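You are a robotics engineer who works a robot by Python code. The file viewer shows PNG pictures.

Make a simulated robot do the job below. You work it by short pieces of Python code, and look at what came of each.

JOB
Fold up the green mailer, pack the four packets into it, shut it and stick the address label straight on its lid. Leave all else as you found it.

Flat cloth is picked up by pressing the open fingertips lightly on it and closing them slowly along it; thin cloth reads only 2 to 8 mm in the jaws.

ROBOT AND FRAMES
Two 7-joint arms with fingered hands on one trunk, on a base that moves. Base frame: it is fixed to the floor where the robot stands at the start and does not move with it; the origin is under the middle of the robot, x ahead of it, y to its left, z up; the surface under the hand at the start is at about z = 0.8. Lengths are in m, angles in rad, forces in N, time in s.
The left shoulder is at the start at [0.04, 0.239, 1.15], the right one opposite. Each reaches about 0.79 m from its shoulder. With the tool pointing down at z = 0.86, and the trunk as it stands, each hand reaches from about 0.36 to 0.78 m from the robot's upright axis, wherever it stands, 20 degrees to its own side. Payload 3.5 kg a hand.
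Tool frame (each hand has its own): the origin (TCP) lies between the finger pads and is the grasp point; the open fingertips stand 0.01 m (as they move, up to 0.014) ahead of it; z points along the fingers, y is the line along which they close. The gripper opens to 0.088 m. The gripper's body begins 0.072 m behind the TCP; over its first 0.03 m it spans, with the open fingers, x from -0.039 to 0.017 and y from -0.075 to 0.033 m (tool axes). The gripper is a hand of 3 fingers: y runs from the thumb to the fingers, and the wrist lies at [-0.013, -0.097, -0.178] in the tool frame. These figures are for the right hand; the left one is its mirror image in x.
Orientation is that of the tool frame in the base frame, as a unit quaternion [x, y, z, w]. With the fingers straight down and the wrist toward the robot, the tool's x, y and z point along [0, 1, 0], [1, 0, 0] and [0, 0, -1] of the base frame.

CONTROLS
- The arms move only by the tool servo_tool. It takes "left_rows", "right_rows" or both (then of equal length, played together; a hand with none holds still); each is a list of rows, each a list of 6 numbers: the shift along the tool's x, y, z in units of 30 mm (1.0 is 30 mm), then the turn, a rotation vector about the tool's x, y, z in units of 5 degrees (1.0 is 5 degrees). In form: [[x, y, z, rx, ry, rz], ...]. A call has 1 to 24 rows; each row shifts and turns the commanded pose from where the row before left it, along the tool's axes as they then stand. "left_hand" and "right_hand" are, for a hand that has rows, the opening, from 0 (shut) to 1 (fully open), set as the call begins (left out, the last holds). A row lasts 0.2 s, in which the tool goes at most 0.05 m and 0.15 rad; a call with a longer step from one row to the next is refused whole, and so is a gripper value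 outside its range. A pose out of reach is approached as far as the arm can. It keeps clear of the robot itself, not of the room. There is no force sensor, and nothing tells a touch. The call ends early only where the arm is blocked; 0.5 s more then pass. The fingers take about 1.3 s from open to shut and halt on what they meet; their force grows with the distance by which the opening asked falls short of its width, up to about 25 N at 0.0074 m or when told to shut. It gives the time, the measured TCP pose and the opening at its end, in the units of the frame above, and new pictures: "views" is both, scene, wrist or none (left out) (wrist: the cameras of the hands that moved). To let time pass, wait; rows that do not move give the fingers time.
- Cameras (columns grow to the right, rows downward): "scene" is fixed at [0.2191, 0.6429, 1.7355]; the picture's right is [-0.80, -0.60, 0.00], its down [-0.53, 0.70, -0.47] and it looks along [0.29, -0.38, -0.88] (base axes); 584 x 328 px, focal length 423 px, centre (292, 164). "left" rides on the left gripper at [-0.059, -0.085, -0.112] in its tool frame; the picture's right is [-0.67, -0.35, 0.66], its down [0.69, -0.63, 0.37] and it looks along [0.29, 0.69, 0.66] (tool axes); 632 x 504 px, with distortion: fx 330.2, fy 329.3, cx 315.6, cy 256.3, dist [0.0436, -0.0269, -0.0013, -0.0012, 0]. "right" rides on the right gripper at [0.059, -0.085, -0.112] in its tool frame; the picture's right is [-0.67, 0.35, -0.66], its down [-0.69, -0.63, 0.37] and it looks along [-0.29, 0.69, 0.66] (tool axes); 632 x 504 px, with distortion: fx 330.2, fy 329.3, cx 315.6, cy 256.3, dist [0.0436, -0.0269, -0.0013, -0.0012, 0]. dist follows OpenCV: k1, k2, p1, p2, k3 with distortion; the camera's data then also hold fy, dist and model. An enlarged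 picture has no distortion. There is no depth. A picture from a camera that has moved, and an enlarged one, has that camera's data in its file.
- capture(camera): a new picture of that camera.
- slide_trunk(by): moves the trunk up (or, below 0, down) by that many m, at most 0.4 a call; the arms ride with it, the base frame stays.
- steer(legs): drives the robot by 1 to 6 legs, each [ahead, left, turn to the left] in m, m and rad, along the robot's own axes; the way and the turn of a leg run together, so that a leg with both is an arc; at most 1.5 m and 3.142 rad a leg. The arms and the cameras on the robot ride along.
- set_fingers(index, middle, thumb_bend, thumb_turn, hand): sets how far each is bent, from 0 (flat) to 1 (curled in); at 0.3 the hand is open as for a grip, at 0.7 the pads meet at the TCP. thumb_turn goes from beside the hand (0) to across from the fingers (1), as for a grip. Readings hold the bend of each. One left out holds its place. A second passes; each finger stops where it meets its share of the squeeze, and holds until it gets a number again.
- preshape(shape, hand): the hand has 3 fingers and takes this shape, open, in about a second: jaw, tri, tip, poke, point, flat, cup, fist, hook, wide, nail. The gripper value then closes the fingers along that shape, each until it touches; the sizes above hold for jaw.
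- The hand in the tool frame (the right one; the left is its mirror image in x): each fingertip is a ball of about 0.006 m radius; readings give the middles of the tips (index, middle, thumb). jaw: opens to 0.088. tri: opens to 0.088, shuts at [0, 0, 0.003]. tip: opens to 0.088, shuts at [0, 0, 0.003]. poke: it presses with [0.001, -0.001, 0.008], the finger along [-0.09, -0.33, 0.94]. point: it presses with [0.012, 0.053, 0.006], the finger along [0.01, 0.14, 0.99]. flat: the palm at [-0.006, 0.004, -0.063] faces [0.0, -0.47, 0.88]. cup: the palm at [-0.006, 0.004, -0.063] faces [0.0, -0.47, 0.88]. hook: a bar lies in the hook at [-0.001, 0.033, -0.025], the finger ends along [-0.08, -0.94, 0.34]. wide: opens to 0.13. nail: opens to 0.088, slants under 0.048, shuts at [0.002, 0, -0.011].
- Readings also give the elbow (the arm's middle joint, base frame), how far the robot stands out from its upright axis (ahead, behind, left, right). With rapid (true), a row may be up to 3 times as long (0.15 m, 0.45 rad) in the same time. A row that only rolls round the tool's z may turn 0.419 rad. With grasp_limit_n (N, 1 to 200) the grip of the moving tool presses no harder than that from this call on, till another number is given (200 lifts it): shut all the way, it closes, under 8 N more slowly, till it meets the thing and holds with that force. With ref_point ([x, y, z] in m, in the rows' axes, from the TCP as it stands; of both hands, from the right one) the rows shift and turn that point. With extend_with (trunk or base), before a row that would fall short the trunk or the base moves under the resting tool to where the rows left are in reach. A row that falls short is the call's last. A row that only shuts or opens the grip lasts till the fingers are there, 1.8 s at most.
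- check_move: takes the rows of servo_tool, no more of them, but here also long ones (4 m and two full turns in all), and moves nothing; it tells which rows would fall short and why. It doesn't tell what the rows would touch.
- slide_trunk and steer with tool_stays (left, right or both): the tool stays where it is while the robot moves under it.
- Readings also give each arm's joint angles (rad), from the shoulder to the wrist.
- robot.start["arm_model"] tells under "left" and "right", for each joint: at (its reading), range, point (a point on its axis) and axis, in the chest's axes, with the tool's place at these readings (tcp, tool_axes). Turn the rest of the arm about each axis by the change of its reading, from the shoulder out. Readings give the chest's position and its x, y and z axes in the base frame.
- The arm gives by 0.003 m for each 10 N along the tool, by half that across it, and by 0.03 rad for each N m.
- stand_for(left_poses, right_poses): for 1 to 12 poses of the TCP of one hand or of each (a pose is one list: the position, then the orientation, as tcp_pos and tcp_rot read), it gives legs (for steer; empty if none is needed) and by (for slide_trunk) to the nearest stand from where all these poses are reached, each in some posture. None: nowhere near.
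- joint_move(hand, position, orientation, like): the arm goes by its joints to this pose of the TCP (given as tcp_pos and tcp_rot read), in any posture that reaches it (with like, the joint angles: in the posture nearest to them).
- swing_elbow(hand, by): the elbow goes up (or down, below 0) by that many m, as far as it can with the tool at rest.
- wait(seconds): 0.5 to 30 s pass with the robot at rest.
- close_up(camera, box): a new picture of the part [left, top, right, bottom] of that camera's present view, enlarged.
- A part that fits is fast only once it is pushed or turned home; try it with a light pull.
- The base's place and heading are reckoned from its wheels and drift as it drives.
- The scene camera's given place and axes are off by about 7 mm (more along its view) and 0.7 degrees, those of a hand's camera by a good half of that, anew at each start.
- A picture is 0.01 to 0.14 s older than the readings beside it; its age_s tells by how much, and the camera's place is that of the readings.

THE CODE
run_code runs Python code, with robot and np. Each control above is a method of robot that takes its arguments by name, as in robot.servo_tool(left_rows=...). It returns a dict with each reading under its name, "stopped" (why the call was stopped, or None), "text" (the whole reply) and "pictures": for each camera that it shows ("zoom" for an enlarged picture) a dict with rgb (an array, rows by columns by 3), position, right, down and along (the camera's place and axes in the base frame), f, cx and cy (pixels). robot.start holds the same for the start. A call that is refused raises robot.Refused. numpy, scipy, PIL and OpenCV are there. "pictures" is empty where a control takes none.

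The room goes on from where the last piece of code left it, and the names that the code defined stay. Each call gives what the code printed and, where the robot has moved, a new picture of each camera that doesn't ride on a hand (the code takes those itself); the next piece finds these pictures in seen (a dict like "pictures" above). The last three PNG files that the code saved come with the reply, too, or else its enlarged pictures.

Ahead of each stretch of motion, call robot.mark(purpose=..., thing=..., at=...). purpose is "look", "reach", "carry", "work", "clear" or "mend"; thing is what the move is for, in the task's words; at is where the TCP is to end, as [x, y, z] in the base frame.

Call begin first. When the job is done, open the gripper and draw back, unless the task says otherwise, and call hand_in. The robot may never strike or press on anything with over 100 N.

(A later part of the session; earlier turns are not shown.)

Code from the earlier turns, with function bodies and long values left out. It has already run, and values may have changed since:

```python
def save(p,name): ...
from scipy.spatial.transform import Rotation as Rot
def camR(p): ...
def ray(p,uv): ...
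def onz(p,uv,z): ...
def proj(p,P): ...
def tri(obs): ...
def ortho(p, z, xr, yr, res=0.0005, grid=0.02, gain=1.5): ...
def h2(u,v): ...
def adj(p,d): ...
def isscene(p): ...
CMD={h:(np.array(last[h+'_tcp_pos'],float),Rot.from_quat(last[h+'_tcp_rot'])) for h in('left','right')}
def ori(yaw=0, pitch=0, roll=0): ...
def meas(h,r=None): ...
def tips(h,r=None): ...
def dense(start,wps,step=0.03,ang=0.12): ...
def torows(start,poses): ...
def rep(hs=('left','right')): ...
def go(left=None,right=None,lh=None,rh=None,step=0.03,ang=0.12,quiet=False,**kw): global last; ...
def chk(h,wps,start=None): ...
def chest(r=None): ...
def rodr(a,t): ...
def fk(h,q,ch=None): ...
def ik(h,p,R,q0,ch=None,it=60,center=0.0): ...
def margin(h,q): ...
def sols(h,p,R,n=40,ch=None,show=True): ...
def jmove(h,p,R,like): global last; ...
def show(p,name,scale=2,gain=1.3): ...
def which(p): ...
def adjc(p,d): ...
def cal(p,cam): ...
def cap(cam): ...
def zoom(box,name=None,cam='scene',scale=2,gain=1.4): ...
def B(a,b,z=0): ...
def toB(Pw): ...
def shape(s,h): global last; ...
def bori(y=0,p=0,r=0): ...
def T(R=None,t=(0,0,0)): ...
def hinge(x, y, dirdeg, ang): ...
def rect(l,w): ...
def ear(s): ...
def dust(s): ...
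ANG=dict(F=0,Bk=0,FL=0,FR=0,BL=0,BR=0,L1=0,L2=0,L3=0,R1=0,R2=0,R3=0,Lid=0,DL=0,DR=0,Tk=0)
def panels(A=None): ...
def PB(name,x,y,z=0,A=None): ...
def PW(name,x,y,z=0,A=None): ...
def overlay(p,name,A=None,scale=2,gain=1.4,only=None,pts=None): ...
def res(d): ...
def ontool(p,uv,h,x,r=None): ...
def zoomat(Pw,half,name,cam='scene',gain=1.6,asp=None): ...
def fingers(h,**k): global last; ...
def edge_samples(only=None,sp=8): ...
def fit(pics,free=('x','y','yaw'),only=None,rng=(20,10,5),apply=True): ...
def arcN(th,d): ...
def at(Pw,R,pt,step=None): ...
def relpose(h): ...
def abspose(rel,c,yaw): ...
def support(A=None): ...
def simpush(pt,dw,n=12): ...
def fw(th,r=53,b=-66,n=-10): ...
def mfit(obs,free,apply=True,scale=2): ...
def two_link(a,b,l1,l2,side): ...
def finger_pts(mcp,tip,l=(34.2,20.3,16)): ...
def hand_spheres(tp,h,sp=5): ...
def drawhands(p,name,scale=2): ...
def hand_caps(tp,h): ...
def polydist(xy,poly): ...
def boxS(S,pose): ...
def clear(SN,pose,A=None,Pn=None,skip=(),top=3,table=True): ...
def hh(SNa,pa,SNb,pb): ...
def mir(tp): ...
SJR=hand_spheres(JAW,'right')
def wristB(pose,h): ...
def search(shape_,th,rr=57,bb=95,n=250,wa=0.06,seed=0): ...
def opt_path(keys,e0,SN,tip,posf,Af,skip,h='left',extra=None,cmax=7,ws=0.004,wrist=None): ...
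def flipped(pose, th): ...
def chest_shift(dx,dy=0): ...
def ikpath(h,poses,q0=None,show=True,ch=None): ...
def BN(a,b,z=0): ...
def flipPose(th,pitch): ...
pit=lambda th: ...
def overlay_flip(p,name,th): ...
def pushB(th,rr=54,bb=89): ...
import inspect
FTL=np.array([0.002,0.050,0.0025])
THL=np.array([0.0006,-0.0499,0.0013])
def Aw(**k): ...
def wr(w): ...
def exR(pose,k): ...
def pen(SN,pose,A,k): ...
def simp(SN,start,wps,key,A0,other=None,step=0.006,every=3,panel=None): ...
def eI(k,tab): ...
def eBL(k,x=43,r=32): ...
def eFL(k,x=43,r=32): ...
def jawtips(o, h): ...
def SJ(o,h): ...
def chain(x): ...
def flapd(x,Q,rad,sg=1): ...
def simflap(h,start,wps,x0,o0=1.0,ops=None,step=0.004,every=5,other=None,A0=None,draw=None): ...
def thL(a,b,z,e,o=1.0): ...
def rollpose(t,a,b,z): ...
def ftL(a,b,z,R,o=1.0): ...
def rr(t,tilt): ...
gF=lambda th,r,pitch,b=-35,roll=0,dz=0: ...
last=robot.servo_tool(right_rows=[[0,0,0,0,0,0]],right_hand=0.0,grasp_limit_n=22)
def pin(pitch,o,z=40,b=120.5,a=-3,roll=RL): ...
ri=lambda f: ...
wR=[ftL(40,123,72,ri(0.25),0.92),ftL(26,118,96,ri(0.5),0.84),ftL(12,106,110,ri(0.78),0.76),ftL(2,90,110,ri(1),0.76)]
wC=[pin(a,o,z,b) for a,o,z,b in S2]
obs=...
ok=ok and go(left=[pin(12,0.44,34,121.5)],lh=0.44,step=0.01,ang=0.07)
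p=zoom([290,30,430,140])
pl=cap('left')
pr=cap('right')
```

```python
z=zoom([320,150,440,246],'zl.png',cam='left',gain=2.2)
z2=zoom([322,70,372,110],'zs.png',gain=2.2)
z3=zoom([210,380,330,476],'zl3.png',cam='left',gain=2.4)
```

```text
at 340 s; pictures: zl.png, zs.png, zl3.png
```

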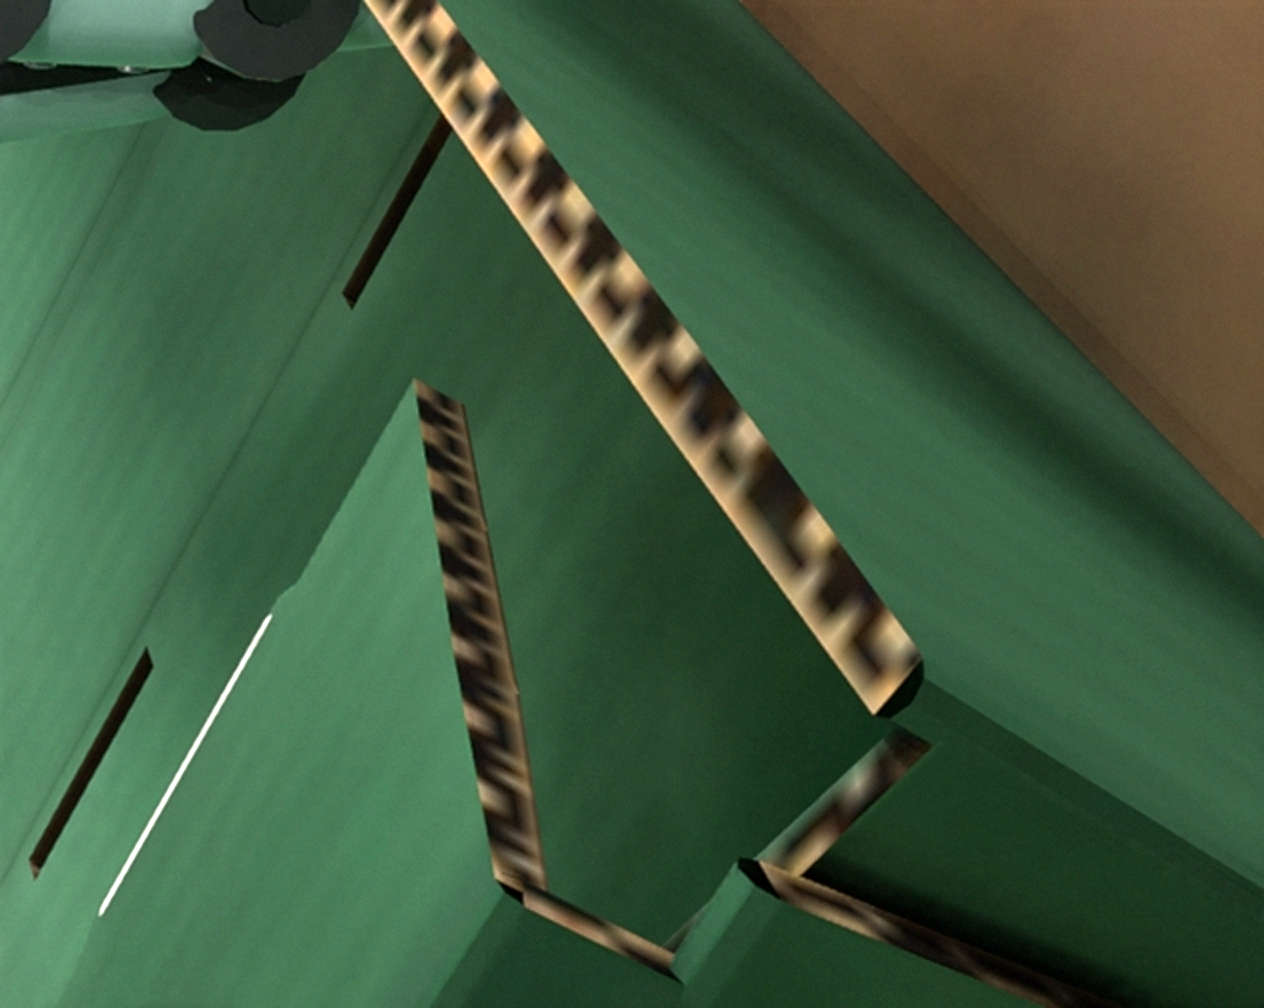

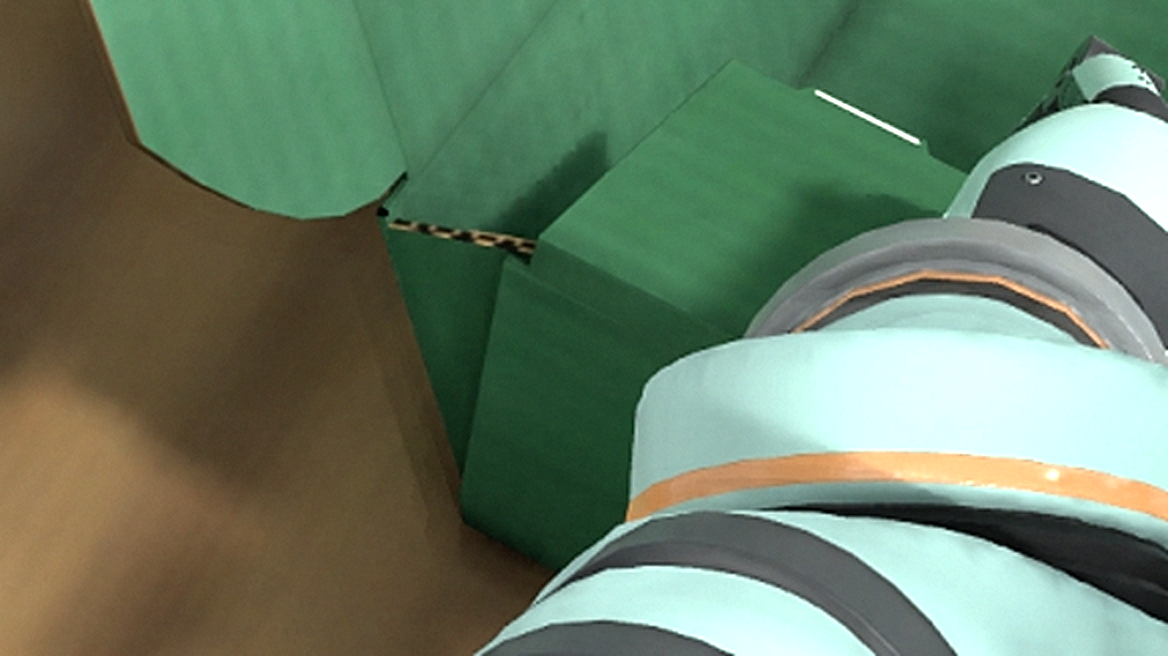

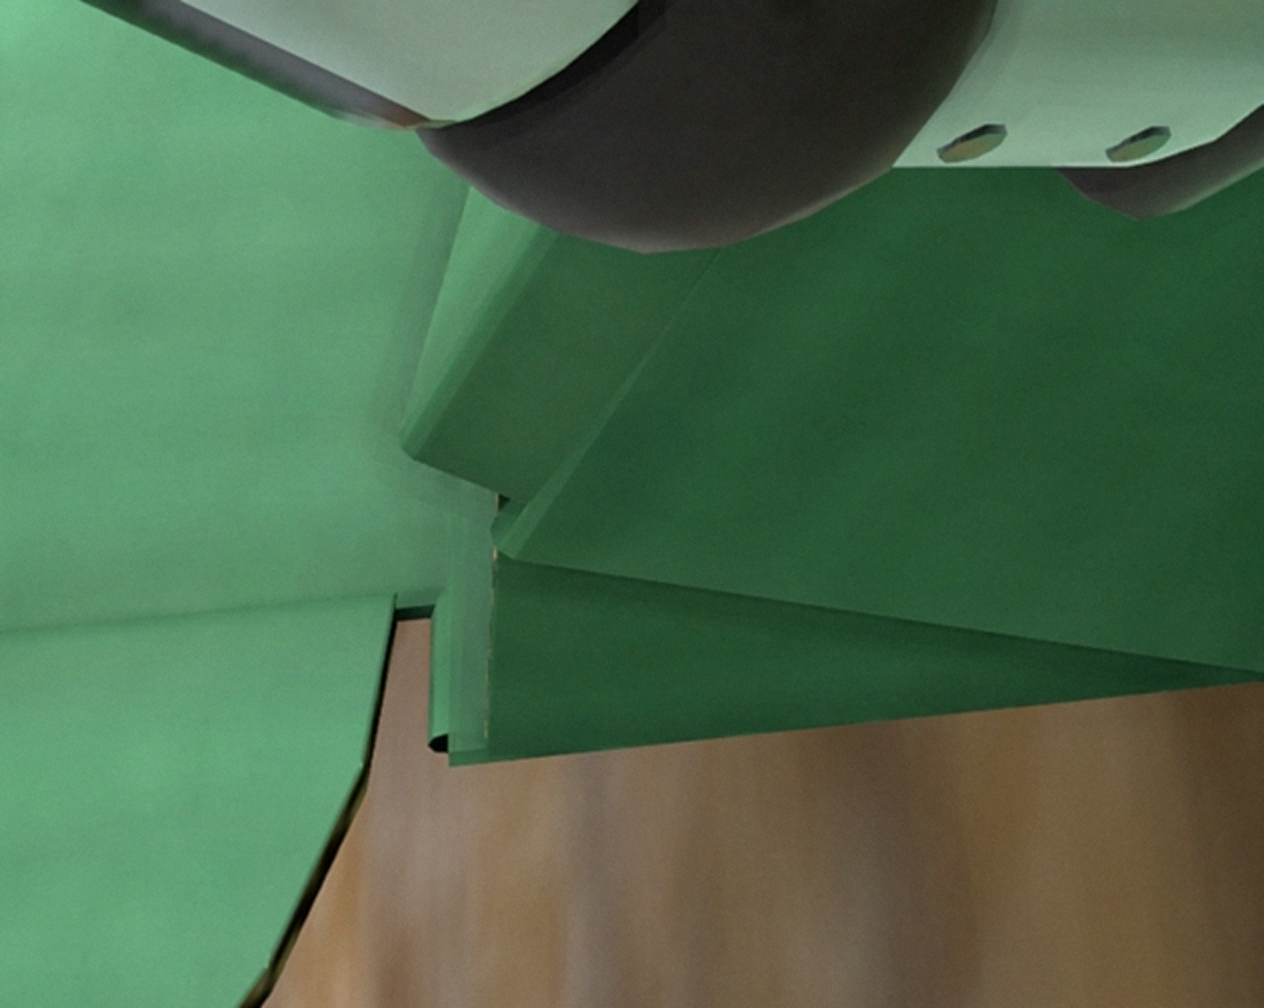

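```python
obs=[(z,'L3',(60.8,58.2,-2.5),(415,378)),(z,'L3',(60.8,58.2,0),(465,405)),(z,'L3',(0,58.2,-2.5),(495,878)),(z,'L3',(0,58.2,0),(546,888)),(z,'L1',(67.4,65.5,-2.5),(778,895)),
(z,'F',(63.7,-108.3,0),(875,712)),(z,'F',(63.7,-108.3,-2.5),(921,657)),(z,'FL',((0,61.5,-1.2),(34.6,59.3,-1.2)),(780,868)),(z,'FL',((0,61.5,-1.2),(34.6,59.3,-1.2)),(912,738)),(z,'FL',((0,61.5,0),(34.6,59.3,0)),(667,946)),
(z,'base',(-20.5,-104.5),(349,300)),(z,'base',(20.5,-104.5),(150,657)),(z,'base',(47.1,-104.5),(34,868)),
(z2,'L3',(60.8,-58.2,-2.5),(732,59)),(z2,'L3',(0,-58.2,-2.5),(541,237)),(z2,'L1',(67.4,-65.5,-2.5),(505,262)),(z2,'L1',(0,-65.5,-2.5),(462,518)),(z2,'BL',((0,-61.5,-1.2),(34.6,-59.3,-1.2)),(530,247)),(z2,'BL',((0,-61.5,-1.2),(34.6,-59.3,-1.2)),(392,224)),(z2,'DL',(55,-53.6),(138,145)),(z2,'DL',(0,-2),(407,170)),
(z3,'L3',(0,-58.2,-2.5),(402,440)),(z3,'L1',(67.4,-65.5,-2.5),(515,560)),(z3,'DL',(0,-2),(394,596)),
(pr,'L3',(60.8,58.2,-2.5),(423,313)),(pr,'L3',(60.8,-58.2,-2.5),(648,190)),(pr,'L1',(0,65.5,-2.5),(55,225)),(pl,'L1',(0,65.5,-2.5),(1046,588)),(pl,'L1',(0,-65.5,-2.5),(733,891))]
ANG.update(L1=92,L2=15,L3=95,FL=110,BL=102)
mfit(obs,['x','y','yaw','L1','L2','L3','FL','BL','Bk','F','Lid'])
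overlay(z,'zl.png',gain=2); overlay(z2,'zs.png',gain=2)
M3=panels()['L3'][0]
for k,s in (('BL',-1),('FL',1)):
    for q in ((34.6,59.3),(59.7,45.4)):
        P=PB(k,q[0],s*q[1],0); print(k,q,P.round(1),'in L3',((P-M3[:3,3])@M3[:3,:3]).round(1))
```

```text
{'x': 1.3, 'y': 1.1, 'yaw': -0.2, 'L1': 87.0, 'L2': 87.4, 'L3': 19.7, 'FL': 115.8, 'BL': 100.5, 'Bk': 70.0, 'F': 85.1, 'Lid': -4.5} res mm 4.5
BL (34.6, 59.3) [ 53.8 102.   67.3] in L3 [  3.  -53.8   0. ]
BL (59.7, 45.4) [25.8 97.4 62.7] in L3 [  8.6 -25.8   3.4]
FL (34.6, 59.3) [-39.5  93.3  61.7] in L3 [12.8 39.5  3.3]
FL (59.7, 45.4) [-15.8  82.4  49.8] in L3 [26.3 15.8 12.2]
at 340 s; pictures: zl.png, zs.png
```

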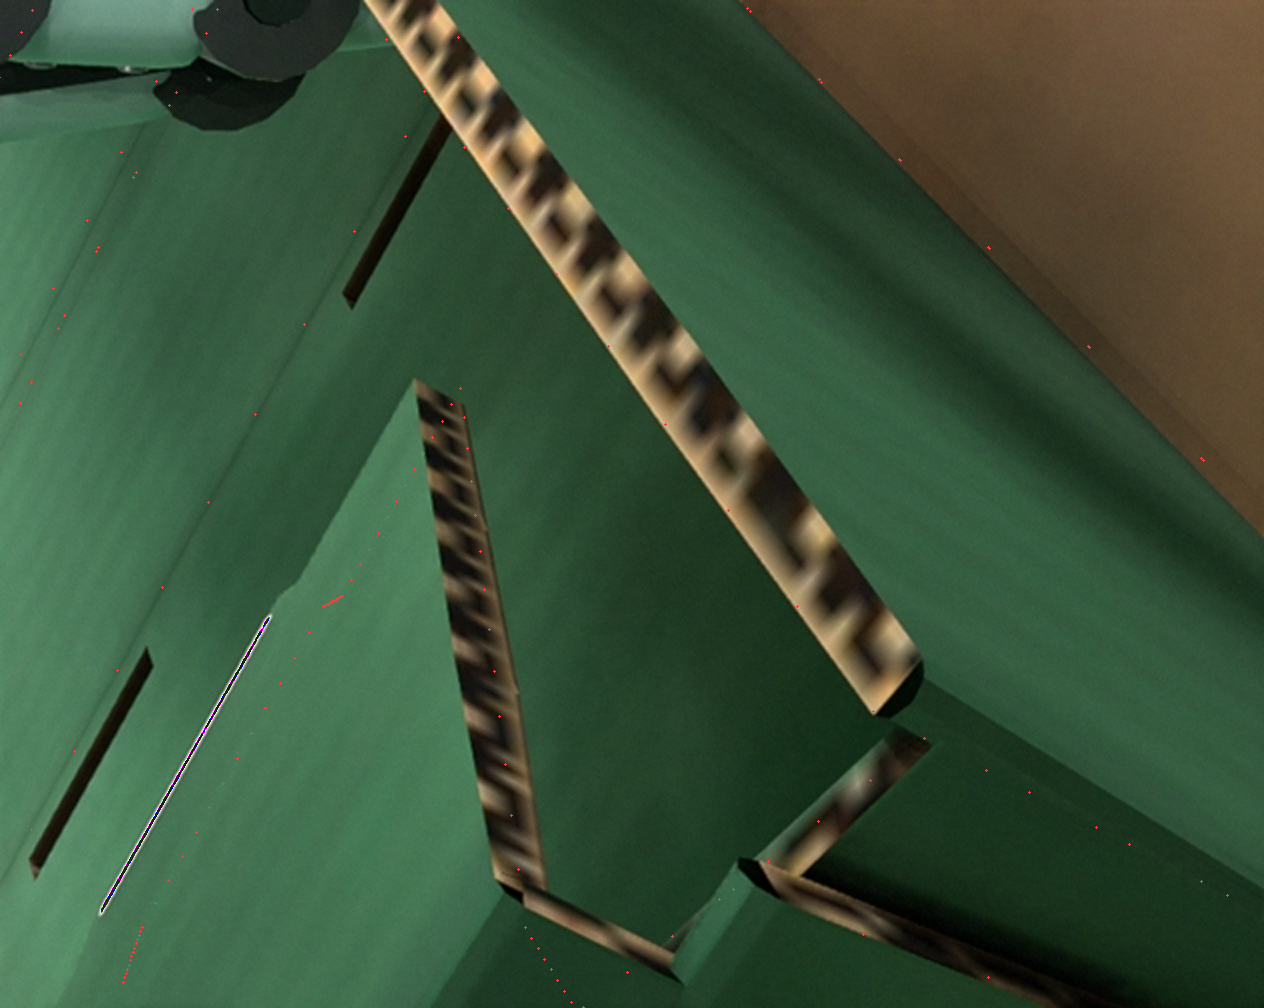

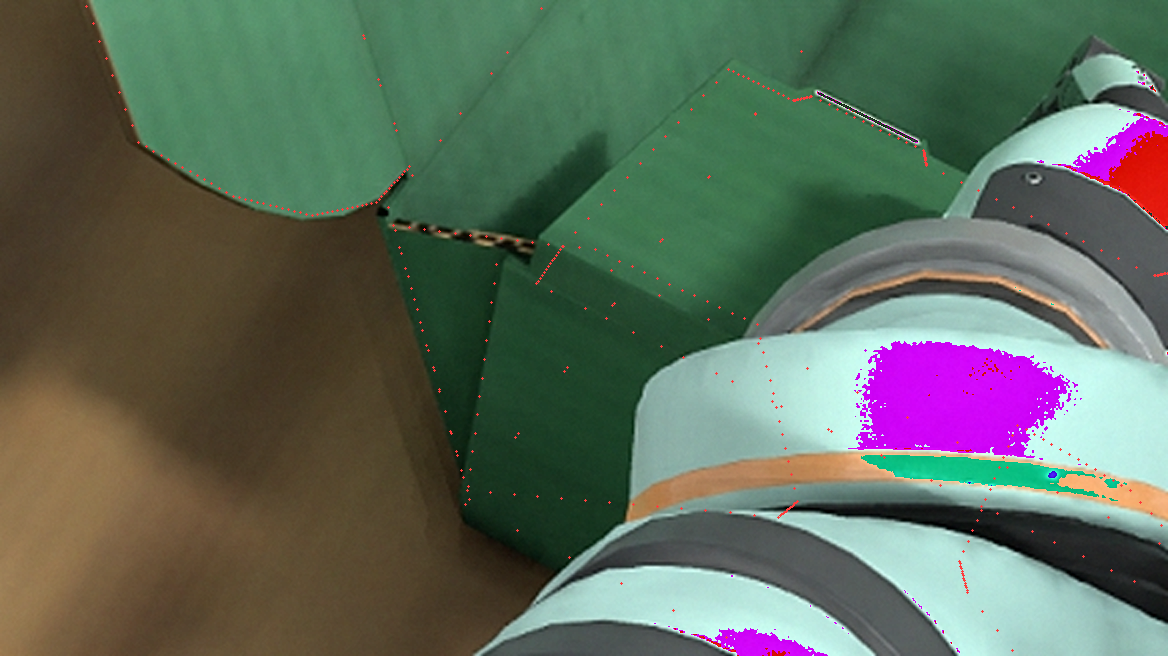

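```python
def T(*o):
    X,e=tri([(c,h2(*uv)) for c,uv in o]); return toB(X).round(1),np.round(np.array(e)*1000,1)
def onA(c,uv,a,ax=0):
    o=toB(c['position']); d=toB(c['position']+ray(c,h2(*uv))[0])-o; return (o+d*(a-o[ax])/d[ax]).round(1)
print('cam',toB(z['position']),toB(pr['position']))
print('L3 hinge back',T((z2,(541,237)),(z3,(404,440))))
print('L1 top back',T((z2,(505,262)),(z3,(505,555))))
print('strip foot back',T((z2,(528,268)),(z3,(515,500))))
print('BL ear top at hinge',T((z2,(392,228)),(z3,(487,750))))
print('Bk top corner',T((z2,(380,212)),(z3,(436,745))))
print('L3 tip front',T((z,(415,378)),(pr,(423,313))), 'tip back',T((z2,(732,59)),(pr,(648,190))))
print('L1 bottom back',T((z2,(462,518)),(pl,(733,891))),'front',T((pr,(55,225)),(pl,(1046,588))))
for n,uv,a in (('tip outer',(415,378),-58.2),('tip inner',(465,405),-58.2),('L3h outer',(495,878),-58.2),('L3h inner',(546,888),-58.2),('strip top outer',(523,903),-58.2),('strip foot',(675,975),-58.2),('L1 top outer',(778,895),-65.5),('L1 top inner',(760,862),-65.5),('L1 top bead',(742,862),-65.5)):
    print(n,onA(z,uv,a))
print('F corner',onA(z,(875,712),108.3,1),onA(z,(921,657),108.3,1),'ear top',onA(z,(893,730),108.3,1),onA(z,(930,745),108.3,1))
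print(toB(tips('left')))
```

```text
cam [-101.3596  202.3143  124.7865] [-156.7209   22.3376  146.7426]
L3 hinge back (array([ 60.6, 107.9,  72.2]), array([0.3, 0.3]))
L1 top back (array([ 65.1, 110.4,  65.4]), array([0.2, 0.2]))
strip foot back (array([ 61.1, 110. ,  66.3]), array([0.3, 0.3]))
BL ear top at hinge (array([ 86.1, 109.4,  58.9]), array([0.2, 0.2]))
Bk top corner (array([ 88.8, 108.4,  60.6]), array([0.7, 0.7]))
L3 tip front (array([-57.8,  46.2,  55.9]), array([0.1, 0.1])) tip back (array([58.2, 45. , 55.9]), array([0.7, 0.7]))
L1 bottom back (array([ 64.9, 111.3,  -1.3]), array([0.2, 0.2])) front (array([-61.6, 112.9,  -1.5]), array([0.4, 0.4]))
tip outer [-58.2  47.5  56.3]
tip inner [-58.2  48.4  53.8]
L3h outer [-58.2 101.8  68.4]
L3h inner [-58.2 101.1  66. ]
strip top outer [-58.2 103.   67.6]
strip foot [-58.2 104.4  61.7]
L1 top outer [-65.5 112.3  65.2]
L1 top inner [-65.5 110.2  65.1]
L1 top bead [-65.5 110.8  66. ]
F corner [-70.9 108.3  63.4] [-73.2 108.3  63.1] ear top [-70.6 108.3  62.4] [-70.6 108.3  60.9]
[[ -9.893   64.8449  68.4389]
 [  1.0879  68.706   70.6664]
 [ -8.2912 117.0272  56.1454]]
at 340 s; pictures: none, as the robot has not moved
```

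```python
pm,Rm=meas('left'); pc,Rc=CMD['left']
tgt=(pm+np.array([0.0005,0.0005,-0.0035]),Rot.from_rotvec((Rm*Rc.inv()).as_rotvec()*0.8)*Rc)
robot.mark(purpose='mend',thing='green mailer',at=[float(v) for v in tgt[0]])
go(left=[tgt],lh=0.49,step=0.006)
print(toB(tips('left'))); rep(['right'])
p=zoom([290,30,430,140],'z1.png',gain=1.8); pl=cap('left'); show(pl,'l.png',gain=1.8)
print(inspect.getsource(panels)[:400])
```

```text
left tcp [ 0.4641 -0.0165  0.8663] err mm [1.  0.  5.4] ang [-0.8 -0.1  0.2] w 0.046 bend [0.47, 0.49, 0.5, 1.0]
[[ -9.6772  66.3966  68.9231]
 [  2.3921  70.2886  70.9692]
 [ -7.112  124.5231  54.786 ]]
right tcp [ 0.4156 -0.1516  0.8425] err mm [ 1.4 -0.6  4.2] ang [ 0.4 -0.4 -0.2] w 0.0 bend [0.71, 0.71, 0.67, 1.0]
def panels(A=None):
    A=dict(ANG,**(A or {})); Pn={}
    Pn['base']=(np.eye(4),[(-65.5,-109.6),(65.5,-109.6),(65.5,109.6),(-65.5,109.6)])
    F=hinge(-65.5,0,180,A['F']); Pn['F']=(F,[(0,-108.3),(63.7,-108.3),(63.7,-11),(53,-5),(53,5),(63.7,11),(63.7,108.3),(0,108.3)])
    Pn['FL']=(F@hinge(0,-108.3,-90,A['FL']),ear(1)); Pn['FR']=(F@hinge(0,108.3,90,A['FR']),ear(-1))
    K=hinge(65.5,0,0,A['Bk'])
at 342 s; pictures: scene, z1.png, l.png
```

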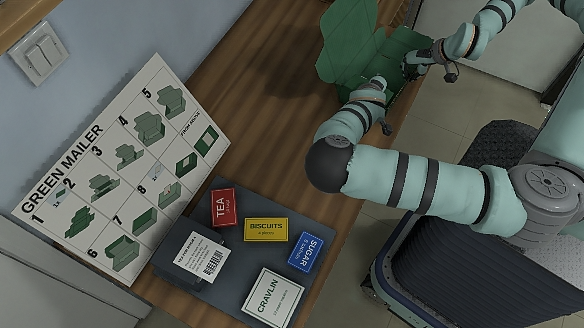

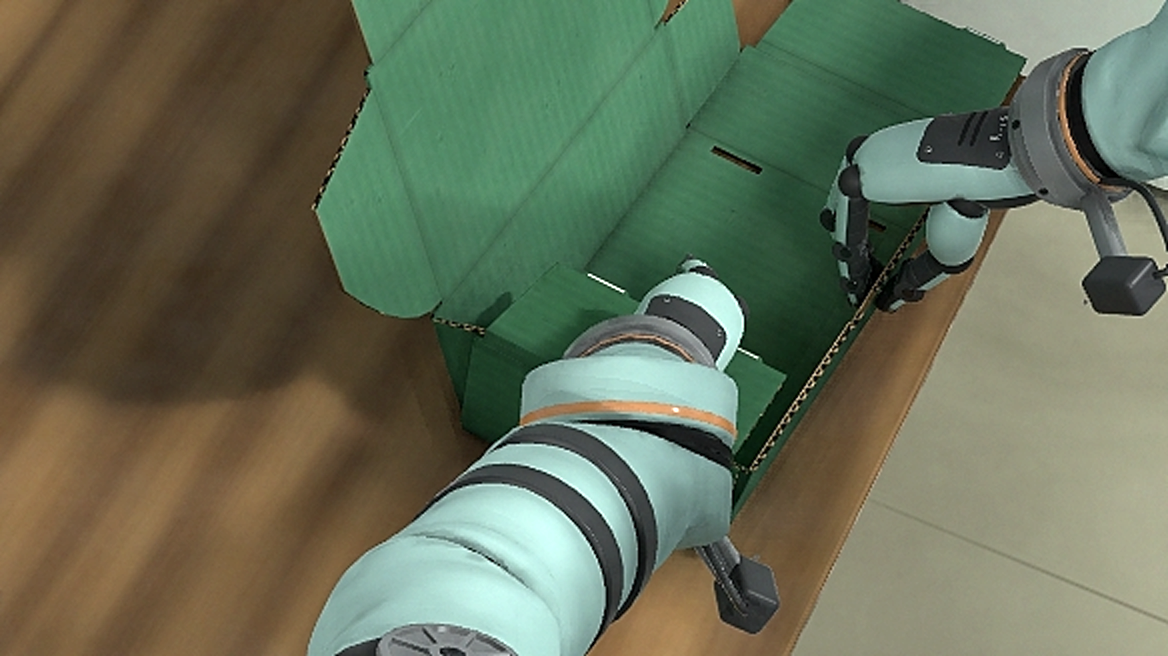

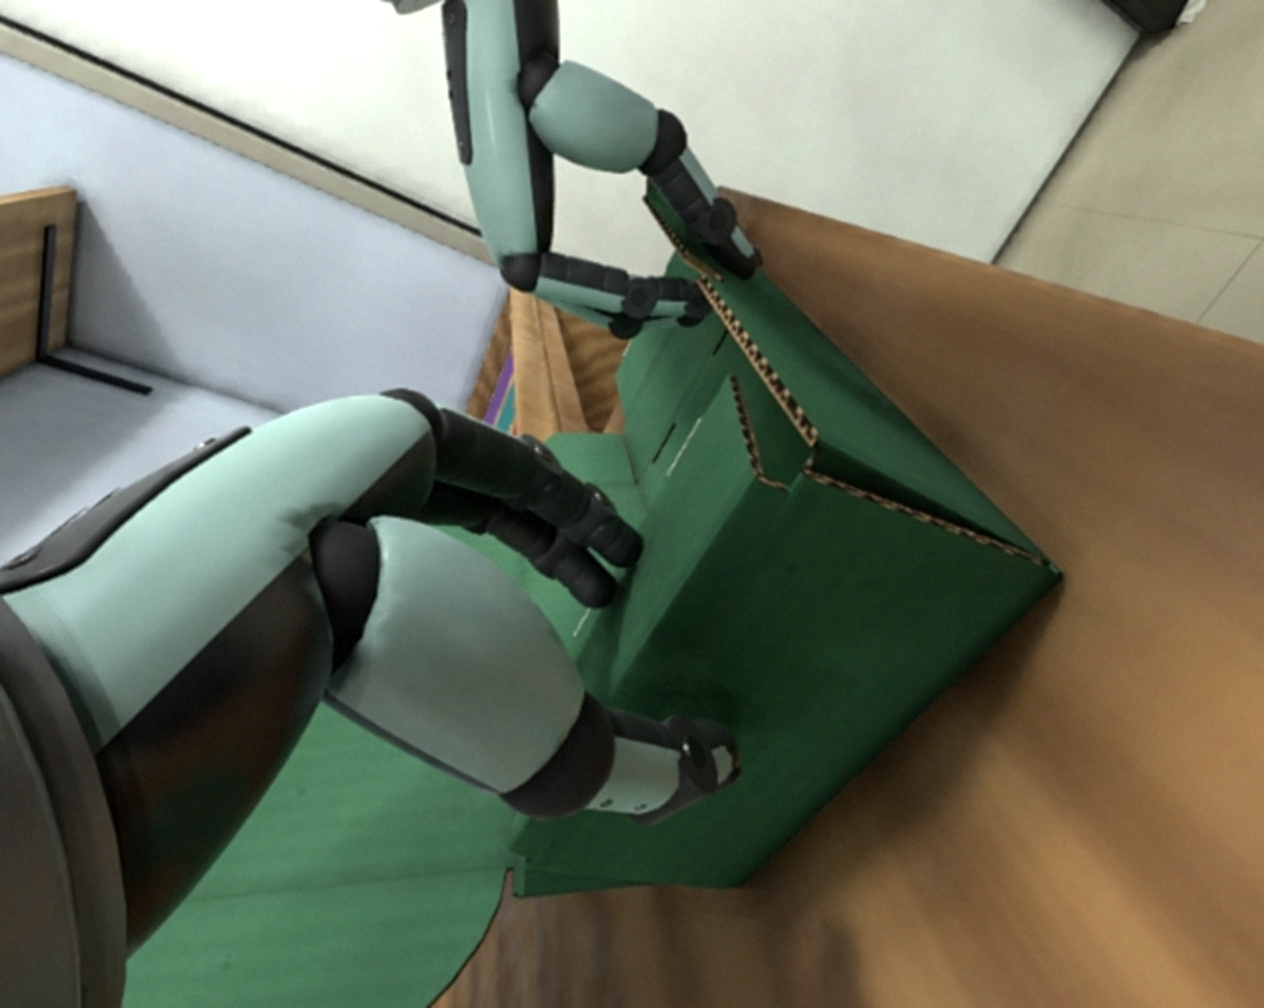

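```python
_pan0=panels
def Tz(z):
    M=np.eye(4); M[2,3]=z; return M
def hm(x,y,d,a): return Tz(-1.3)@hinge(x,y,d,a)@Tz(1.3)
def panels(A=None):
    Pn=_pan0(A); A=dict(ANG,**(A or {}))
    Pn['DL']=(Pn['DL'][0],Pn['DL'][1][:-1]+[(0,-116)]); Pn['DR']=(Pn['DR'][0],Pn['DR'][1][:-1]+[(0,116)])
    for k,s in(('L',1),('R',-1)):
        a=hm(0,s*110.4,s*90,A[k+'1']); Pn[k+'1']=(a,rect(66.2,65.0))
        b=a@hm(66.2,0,0,A[k+'2']); Pn[k+'2']=(b,rect(6.3,58.5))
        Pn[k+'3']=(b@hm(6.3,0,0,A[k+'3']),[(0,-58.5),(63.2,-58.5),(63.2,-46),(66.4,-44),(66.4,-23),(63.2,-21),(63.2,21),(66.4,23),(66.4,44),(63.2,46),(63.2,58.5),(0,58.5)])
    return Pn
def chain(x):
    t=np.radians(np.cumsum(x)); L=np.array([66.2,6.3,66.4]); o=np.array([110.4,-0.8]); P=np.r_[[o],o+np.cumsum(L[:,None]*np.c_[np.cos(t),np.sin(t)],0)]
    return P,t
ANG.update(L1=87,L2=25,L3=82,FR=-10,Lid=-2)
mfit([(pl,'L3',(63.2,58.5,-2.6),(731,376)),(pl,'L3',(0,58.5,-2.6),(757,477)),(pl,'L1',(66.2,65,-2.6),(807,479)),(pl,'L1',(66.2,-65,-2.6),(528,858)),(p,'L3',(63.2,-58.5,-2.6),(560,262)),(p,'L3',(63.2,58.5,-2.6),(785,374)),(p,'L3',(0,-58.5,-2.6),(486,331)),(p,'L1',(66.2,-65,-2.6),(472,339)),(p,'DL',(55,-53.6),(345,289)),(p,'DL',(55,-97),(318,209)),(p,'base',(47.1,-104.5),(713,148)),(p,'base',(20.5,-104.5),(760,171)),(p,'R3',(63.2,-58.5),(1024,58))],['x','y','yaw','L1','L2','L3','Bk','Lid'])
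FTR=FTL*[-1,1,1]; THR=THL*[-1,1,1]
tBR=[(0,(20,-18,66)),(95,(22,-17,62)),(130,(16,-16,60)),(168,(4,-14,55))]
def eBR(k,x=46,r=30): return at(B(*PB('BR',x,r,-10,Aw(BR=k))),bori(*eI(k,tBR)),FTR)
wT=[(B(-64,-38,92),bori(2,0,4)),(B(-30,-130,105),bori(12,-8,32)),at(B(60,-200,62),bori(20,-16,60),FTR),at(B(96,-185,34),bori(20,-18,66),FTR)]
wBR=[eBR(-14,43,33)]+[eBR(k) for k in (10,30,50,70,90,110,128,143,154,162)]
oth=(SJ(0.5,'left'),meas('left'))
simp(SJR,wT[0],wT[1:]+wBR,'BR',Aw(F=82),other=oth,every=5)
ikpath('right',wT+wBR[::2])
for w in wT[2:]+wBR[:2]: print('wrist',w[0]+w[1].apply([-0.013,-0.097,-0.178]),'cam',w[0]+w[1].apply([0.06,-0.09,-0.12]),'tip',w[0]+w[1].apply(FTR))
```

```text
Traceback (most recent call last):
  File "code46", line 5, in res
    d=dict(zip(free,x)); Pn=panels({k:A0[k]+d.get(k,0) for k in A0}); r=[]
                            ~~~~~~^^^^^^^^^^^^^^^^^^^^^^^^^^^^^^^^^^
  File "code105", line 6, in panels
    Pn=_pan0(A); A=dict(ANG,**(A or {}))
  File "code24", line 16, in panels
    F=hinge(-65.5,0,180,A['F']); Pn['F']=(F,[(0,-108.3),(63.7,-108.3),(63.7,-11),(53,-5),(53,5),(63.7,11),(63.7,108.3),(0,108.3)])
  File "code24", line 8, in hinge
    return T(t=(x,y,0))@T(Rot.from_euler('z',dirdeg,degrees=True).as_matrix())@T(Rot.from_euler('y',-ang,degrees=True).as_matrix())
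           ~^^^^^^^^^^^
TypeError: T() got an unexpected keyword argument 't'
at 342 s; pictures: none, as the robot has not moved
```

```python
TRI=T
def T(R=None,t=(0,0,0)):
    M=np.eye(4); M[:3,3]=t
    if R is not None: M[:3,:3]=R
    return M
mfit([(pl,'L3',(63.2,58.5,-2.6),(731,376)),(pl,'L3',(0,58.5,-2.6),(757,477)),(pl,'L1',(66.2,65,-2.6),(807,479)),(pl,'L1',(66.2,-65,-2.6),(528,858)),(p,'L3',(63.2,-58.5,-2.6),(560,262)),(p,'L3',(63.2,58.5,-2.6),(785,374)),(p,'L3',(0,-58.5,-2.6),(486,331)),(p,'L1',(66.2,-65,-2.6),(472,339)),(p,'DL',(55,-53.6),(345,289)),(p,'DL',(55,-97),(318,209)),(p,'base',(47.1,-104.5),(713,148)),(p,'base',(20.5,-104.5),(760,171)),(p,'R3',(63.2,-58.5),(1024,58))],['x','y','yaw','L1','L2','L3','Bk','Lid'])
FTR=FTL*[-1,1,1]; THR=THL*[-1,1,1]
tBR=[(0,(20,-18,66)),(95,(22,-17,62)),(130,(16,-16,60)),(168,(4,-14,55))]
def eBR(k,x=46,r=30): return at(B(*PB('BR',x,r,-10,Aw(BR=k))),bori(*eI(k,tBR)),FTR)
wT=[(B(-64,-38,92),bori(2,0,4)),(B(-30,-130,105),bori(12,-8,32)),at(B(60,-200,62),bori(20,-16,60),FTR),at(B(96,-185,34),bori(20,-18,66),FTR)]
wBR=[eBR(-14,43,33)]+[eBR(k) for k in (10,30,50,70,90,110,128,143,154,162)]
oth=(SJ(0.5,'left'),meas('left'))
simp(SJR,wT[0],wT[1:]+wBR,'BR',Aw(F=82),other=oth,every=5)
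ikpath('right',wT+wBR[::2])
for w in wT[2:]+wBR[:2]: print('wrist',w[0]+w[1].apply([-0.013,-0.097,-0.178]),'cam',w[0]+w[1].apply([0.06,-0.09,-0.12]),'tip',w[0]+w[1].apply(FTR))
overlay(p,'z2.png',gain=1.7)
```

```text
{'x': -0.2, 'y': -0.2, 'yaw': -0.1, 'L1': 89.0, 'L2': -5.5, 'L3': 109.8, 'Bk': 67.6, 'Lid': 1.1} res mm 2.7
0 BR 0 gap 114 mid3 [-58.  52. 105.] (38.1, 'th2', 'F') (88.5, 'idx3', 'idx2') 
5 BR 0 gap 95 mid3 [-34.  56.  96.] (35.8, 'th2', 'F') (113.8, 'idx3', 'idx2') 
10 BR 0 gap 82 mid3 [-10.  60.  87.] (36.4, 'th2', 'F') (139.5, 'idx3', 'idx2') 
15 BR 0 gap 73 mid3 [13. 65. 79.] (43.5, 'th2', 'FR') (165.2, 'idx3', 'idx2') 
20 BR 0 gap 60 mid3 [35. 62. 66.] (45.9, 'th2', 'FR') (189.7, 'idx3', 'idx2') 
25 BR 0 gap 46 mid3 [57. 57. 51.] (54.5, 'idx2', 'DR') (214.1, 'idx3', 'mid2') 
30 BR 0 gap 36 mid3 [78. 52. 38.] (56.6, 'mid3', 'R3') (238.9, 'idx3', 'mid2') 
35 BR 0 gap 34 idx3 [86. 60. 25.] (46.1, 'mid3', 'R3') (258.5, 'idx3', 'mid2') 
40 BR 0 gap 13 idx3 [77. 53. -3.] (31.2, 'mid3', 'table') (258.2, 'idx3', 'mid2') 
45 BR 0 gap 7 idx3 [ 58.  46. -16.] (19.4, 'mid3', 'table') (244.6, 'idx3', 'mid3') 
50 BR 0 gap 5 idx3 [ 38.  39. -14.] (14.0, 'mid3', 'table') (226.0, 'idx3', 'mid3') 
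55 BR 26 gap 0 idx3 [43. 37. -9.] (18.5, 'mid3', 'R1') (221.1, 'idx3', 'mid3') 
60 BR 60 gap 0 idx3 [45. 37. -9.] (27.4, 'mid3', 'R1') (202.2, 'idx3', 'mid2') 
65 BR 93 gap 0 idx3 [47. 37. -9.] (26.8, 'th2', 'FR') (176.1, 'idx3', 'idx2') 
70 BR 118 gap 1 idx3 [48. 37. -9.] (19.4, 'th2', 'FR') (156.1, 'idx3', 'mid2') 
75 BR 143 gap 0 idx3 [50. 37. -9.] (18.1, 'th2', 'F') (139.7, 'idx3', 'mid3') 
79 BR 161 gap 0 mid3 [42. 24. -9.] (16.2, 'mid3', 'Bk') (132.1, 'th2', 'idx2') 
worst (13.0, 'mid3', 'table', 49)
  q [ 1.02  1.15 -1.1   2.39  1.12 -1.61  1.92] e 0.000 m 0.13 elb [ 0.26 -0.47  1.09]
  q [ 0.9   1.49 -1.    1.95  1.97 -0.73  0.64] e 0.000 m 0.56 elb [ 0.18 -0.52  1.14]
  q [ 0.79  1.1  -0.7   1.02  2.78 -1.56  0.3 ] e 0.000 m 0.08 elb [ 0.23 -0.48  1.05]
  q [ 0.92  0.82 -0.54  0.59  2.69 -1.81  0.36] e 0.000 m 0.18 elb [ 0.28 -0.41  1.02]
  q [ 0.83  0.77 -0.42  0.76  2.52 -1.71  0.42] e 0.000 m 0.34 elb [ 0.27 -0.41  1.  ]
  q [ 0.67  0.83 -0.31  1.03  2.47 -1.7   0.52] e 0.000 m 0.39 elb [ 0.23 -0.44  0.98]
  q [ 0.57  0.85 -0.25  1.25  2.4  -1.65  0.6 ] e 0.000 m 0.46 elb [ 0.2  -0.45  0.97]
  q [ 0.5   0.83 -0.23  1.43  2.26 -1.54  0.67] e 0.000 m 0.60 elb [ 0.19 -0.45  0.96]
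  q [ 0.45  0.78 -0.23  1.58  2.03 -1.36  0.77] e 0.000 m 0.84 elb [ 0.18 -0.44  0.95]
  q [ 0.43  0.76 -0.24  1.66  1.84 -1.25  0.87] e 0.000 m 0.86 elb [ 0.17 -0.43  0.94]
wrist [ 0.5068 -0.5058  0.9819] cam [ 0.4867 -0.4199  1.0129] tip [ 0.5507 -0.3098  0.8638]
wrist [ 0.5437 -0.4959  0.9415] cam [ 0.5287 -0.4122  0.9803] tip [ 0.5856 -0.2925  0.8358]
wrist [ 0.5419 -0.4585  0.9303] cam [ 0.527  -0.3748  0.9691] tip [ 0.5839 -0.2551  0.8246]
wrist [ 0.5252 -0.4671  0.9355] cam [ 0.5096 -0.3832  0.9738] tip [ 0.5664 -0.264   0.8288]
at 342 s; pictures: z2.png
```

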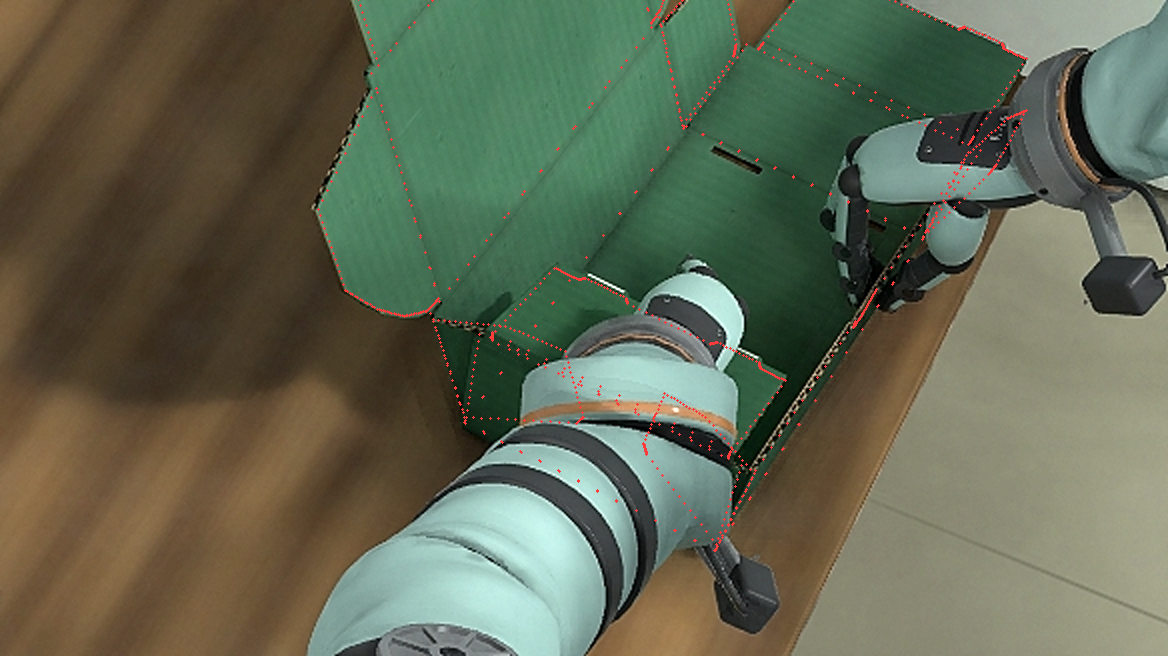

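```python
ANG.update(L2=10,L3=95)
tBR=[(-14,(4,-8,58)),(20,(8,-12,60)),(70,(20,-17,62)),(100,(22,-17,62)),(130,(16,-16,60)),(168,(4,-14,55))]
wT=[(B(-64,-38,90),bori(2,0,4)),(B(-35,-130,98),bori(2,-2,32)),at(B(60,-195,52),bori(3,-6,54),FTR),at(B(94,-182,30),bori(4,-8,58),FTR)]
wBR=[eBR(-14,44,33)]+[eBR(k) for k in (10,30,50,70,90,110,128,143,154)]
simp(SJR,wT[0],wT[1:]+wBR,'BR',Aw(F=82),other=oth,every=6)
ikpath('right',wT+wBR[::2])
chk('right',dense(CMD['right'],wT+wBR[::2],0.05,0.15)[:24]);
```

```text
0 BR 0 gap 113 mid3 [-58.  50. 104.] (36.6, 'th2', 'F') (88.7, 'idx3', 'idx2') 
6 BR 0 gap 93 mid3 [-26.  55.  95.] (31.6, 'th2', 'F') (121.9, 'idx3', 'idx2') 
12 BR 0 gap 80 mid3 [ 5. 59. 86.] (29.1, 'th2', 'F') (155.5, 'idx3', 'idx2') 
18 BR 0 gap 67 mid3 [34. 60. 73.] (28.5, 'th2', 'FR') (187.1, 'idx3', 'idx2') 
24 BR 0 gap 46 mid3 [59. 51. 51.] (29.6, 'th2', 'FR') (215.3, 'idx3', 'mid2') 
30 BR 0 gap 32 mid3 [82. 43. 30.] (43.9, 'th2', 'FR') (244.6, 'idx3', 'mid2') 
36 BR 0 gap 11 idx3 [76. 48.  4.] (29.8, 'mid3', 'table') (246.3, 'th2', 'idx2') 
42 BR 0 gap 7 idx3 [ 54.  42. -16.] (16.7, 'mid3', 'table') (226.7, 'th2', 'idx2') 
48 BR 6 gap 0 idx3 [41. 37. -9.] (16.2, 'mid3', 'table') (218.0, 'th2', 'idx2') 
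54 BR 47 gap 0 idx3 [44. 37. -9.] (24.2, 'mid3', 'R1') (210.8, 'idx3', 'mid2') 
60 BR 87 gap 1 idx3 [46. 37. -9.] (28.6, 'th2', 'FR') (181.6, 'idx3', 'idx2') 
66 BR 124 gap 1 idx3 [ 48.  37. -10.] (18.5, 'th2', 'FR') (152.0, 'idx3', 'mid2') 
72 BR 153 gap 0 idx3 [50. 37. -9.] (21.5, 'mid3', 'Bk') (136.0, 'idx3', 'mid3') 
worst (13.1, 'mid3', 'table', 45)
  q [ 1.02  1.14 -1.1   2.38  1.11 -1.61  1.92] e 0.000 m 0.13 elb [ 0.26 -0.47  1.09]
  q [ 0.81  1.56 -1.02  2.1   1.43 -0.49  1.08] e 0.000 m 0.41 elb [ 0.16 -0.53  1.15]
  q [ 0.52  1.26 -0.65  1.48  2.57 -0.83  0.1 ] e 0.000 m 0.29 elb [ 0.16 -0.51  1.06]
  q [ 0.6   1.05 -0.58  1.24  2.51 -1.02  0.19] e 0.000 m 0.35 elb [ 0.2  -0.48  1.01]
  q [ 0.58  0.98 -0.54  1.31  2.36 -0.96  0.27] e 0.000 m 0.50 elb [ 0.2  -0.47  1.  ]
  q [ 0.55  1.01 -0.47  1.32  2.43 -1.2   0.38] e 0.000 m 0.43 elb [ 0.19 -0.48  1.  ]
  q [ 0.59  0.98 -0.45  1.3   2.49 -1.46  0.49] e 0.000 m 0.37 elb [ 0.2  -0.47  1.  ]
  q [ 0.55  0.94 -0.41  1.42  2.37 -1.4   0.57] e 0.000 m 0.49 elb [ 0.19 -0.46  0.99]
  q [ 0.5   0.92 -0.4   1.59  2.12 -1.17  0.69] e 0.000 m 0.75 elb [ 0.18 -0.46  0.98]
every row is in reach
right fingertips at the last pose, as now bent (base frame): [[0.483, -0.197, 0.862], [0.482, -0.206, 0.85], [0.474, -0.203, 0.861]]
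at 342 s; pictures: scene
```

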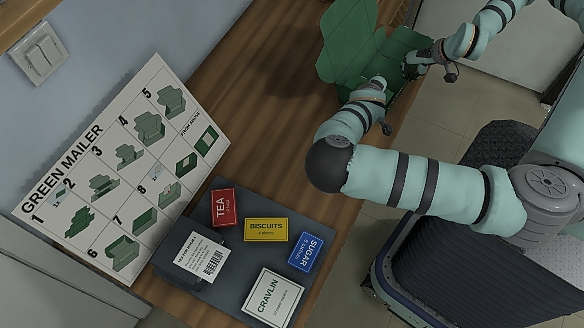

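```python
robot.mark(purpose='reach',thing='green mailer',at=[float(v) for v in wBR[0][0]])
w0=(CMD['right'][0]+[0,0,0.005],CMD['right'][1],0.0026)
ok=go(right=[w0]+wT+wBR[:1],rh=1.0,step=0.032)
rep(['left']); print(last['right_joint angles'],toB(tips('right')))
p=zoom([290,0,490,150]); pr=cap('right'); overlay(p,'z2.png',Aw(F=82),gain=1.6); overlay(pr,'r.png',Aw(F=82),gain=1.6)
```

```text
right tcp [ 0.5371 -0.2662  0.8347] err mm [ 1.4 -2.5  0.2] ang [ 0.  -0.3 -0. ] w 0.0863 bend [0.31, 0.3, 0.33, 0.97]
left tcp [ 0.462  -0.0166  0.8671] err mm [-1.1 -0.1  6.2] ang [-0.8  0.   0.1] w 0.0428 bend [0.51, 0.51, 0.5, 1.0]
[0.602, 1.033, -0.623, 1.321, 2.442, -0.911, 0.209] [[  97.3092 -147.8299   29.4909]
 [  96.7032 -153.7299   16.7723]
 [  -0.4454 -158.3759   38.7074]]
at 346 s; pictures: scene, z2.png, r.png
```

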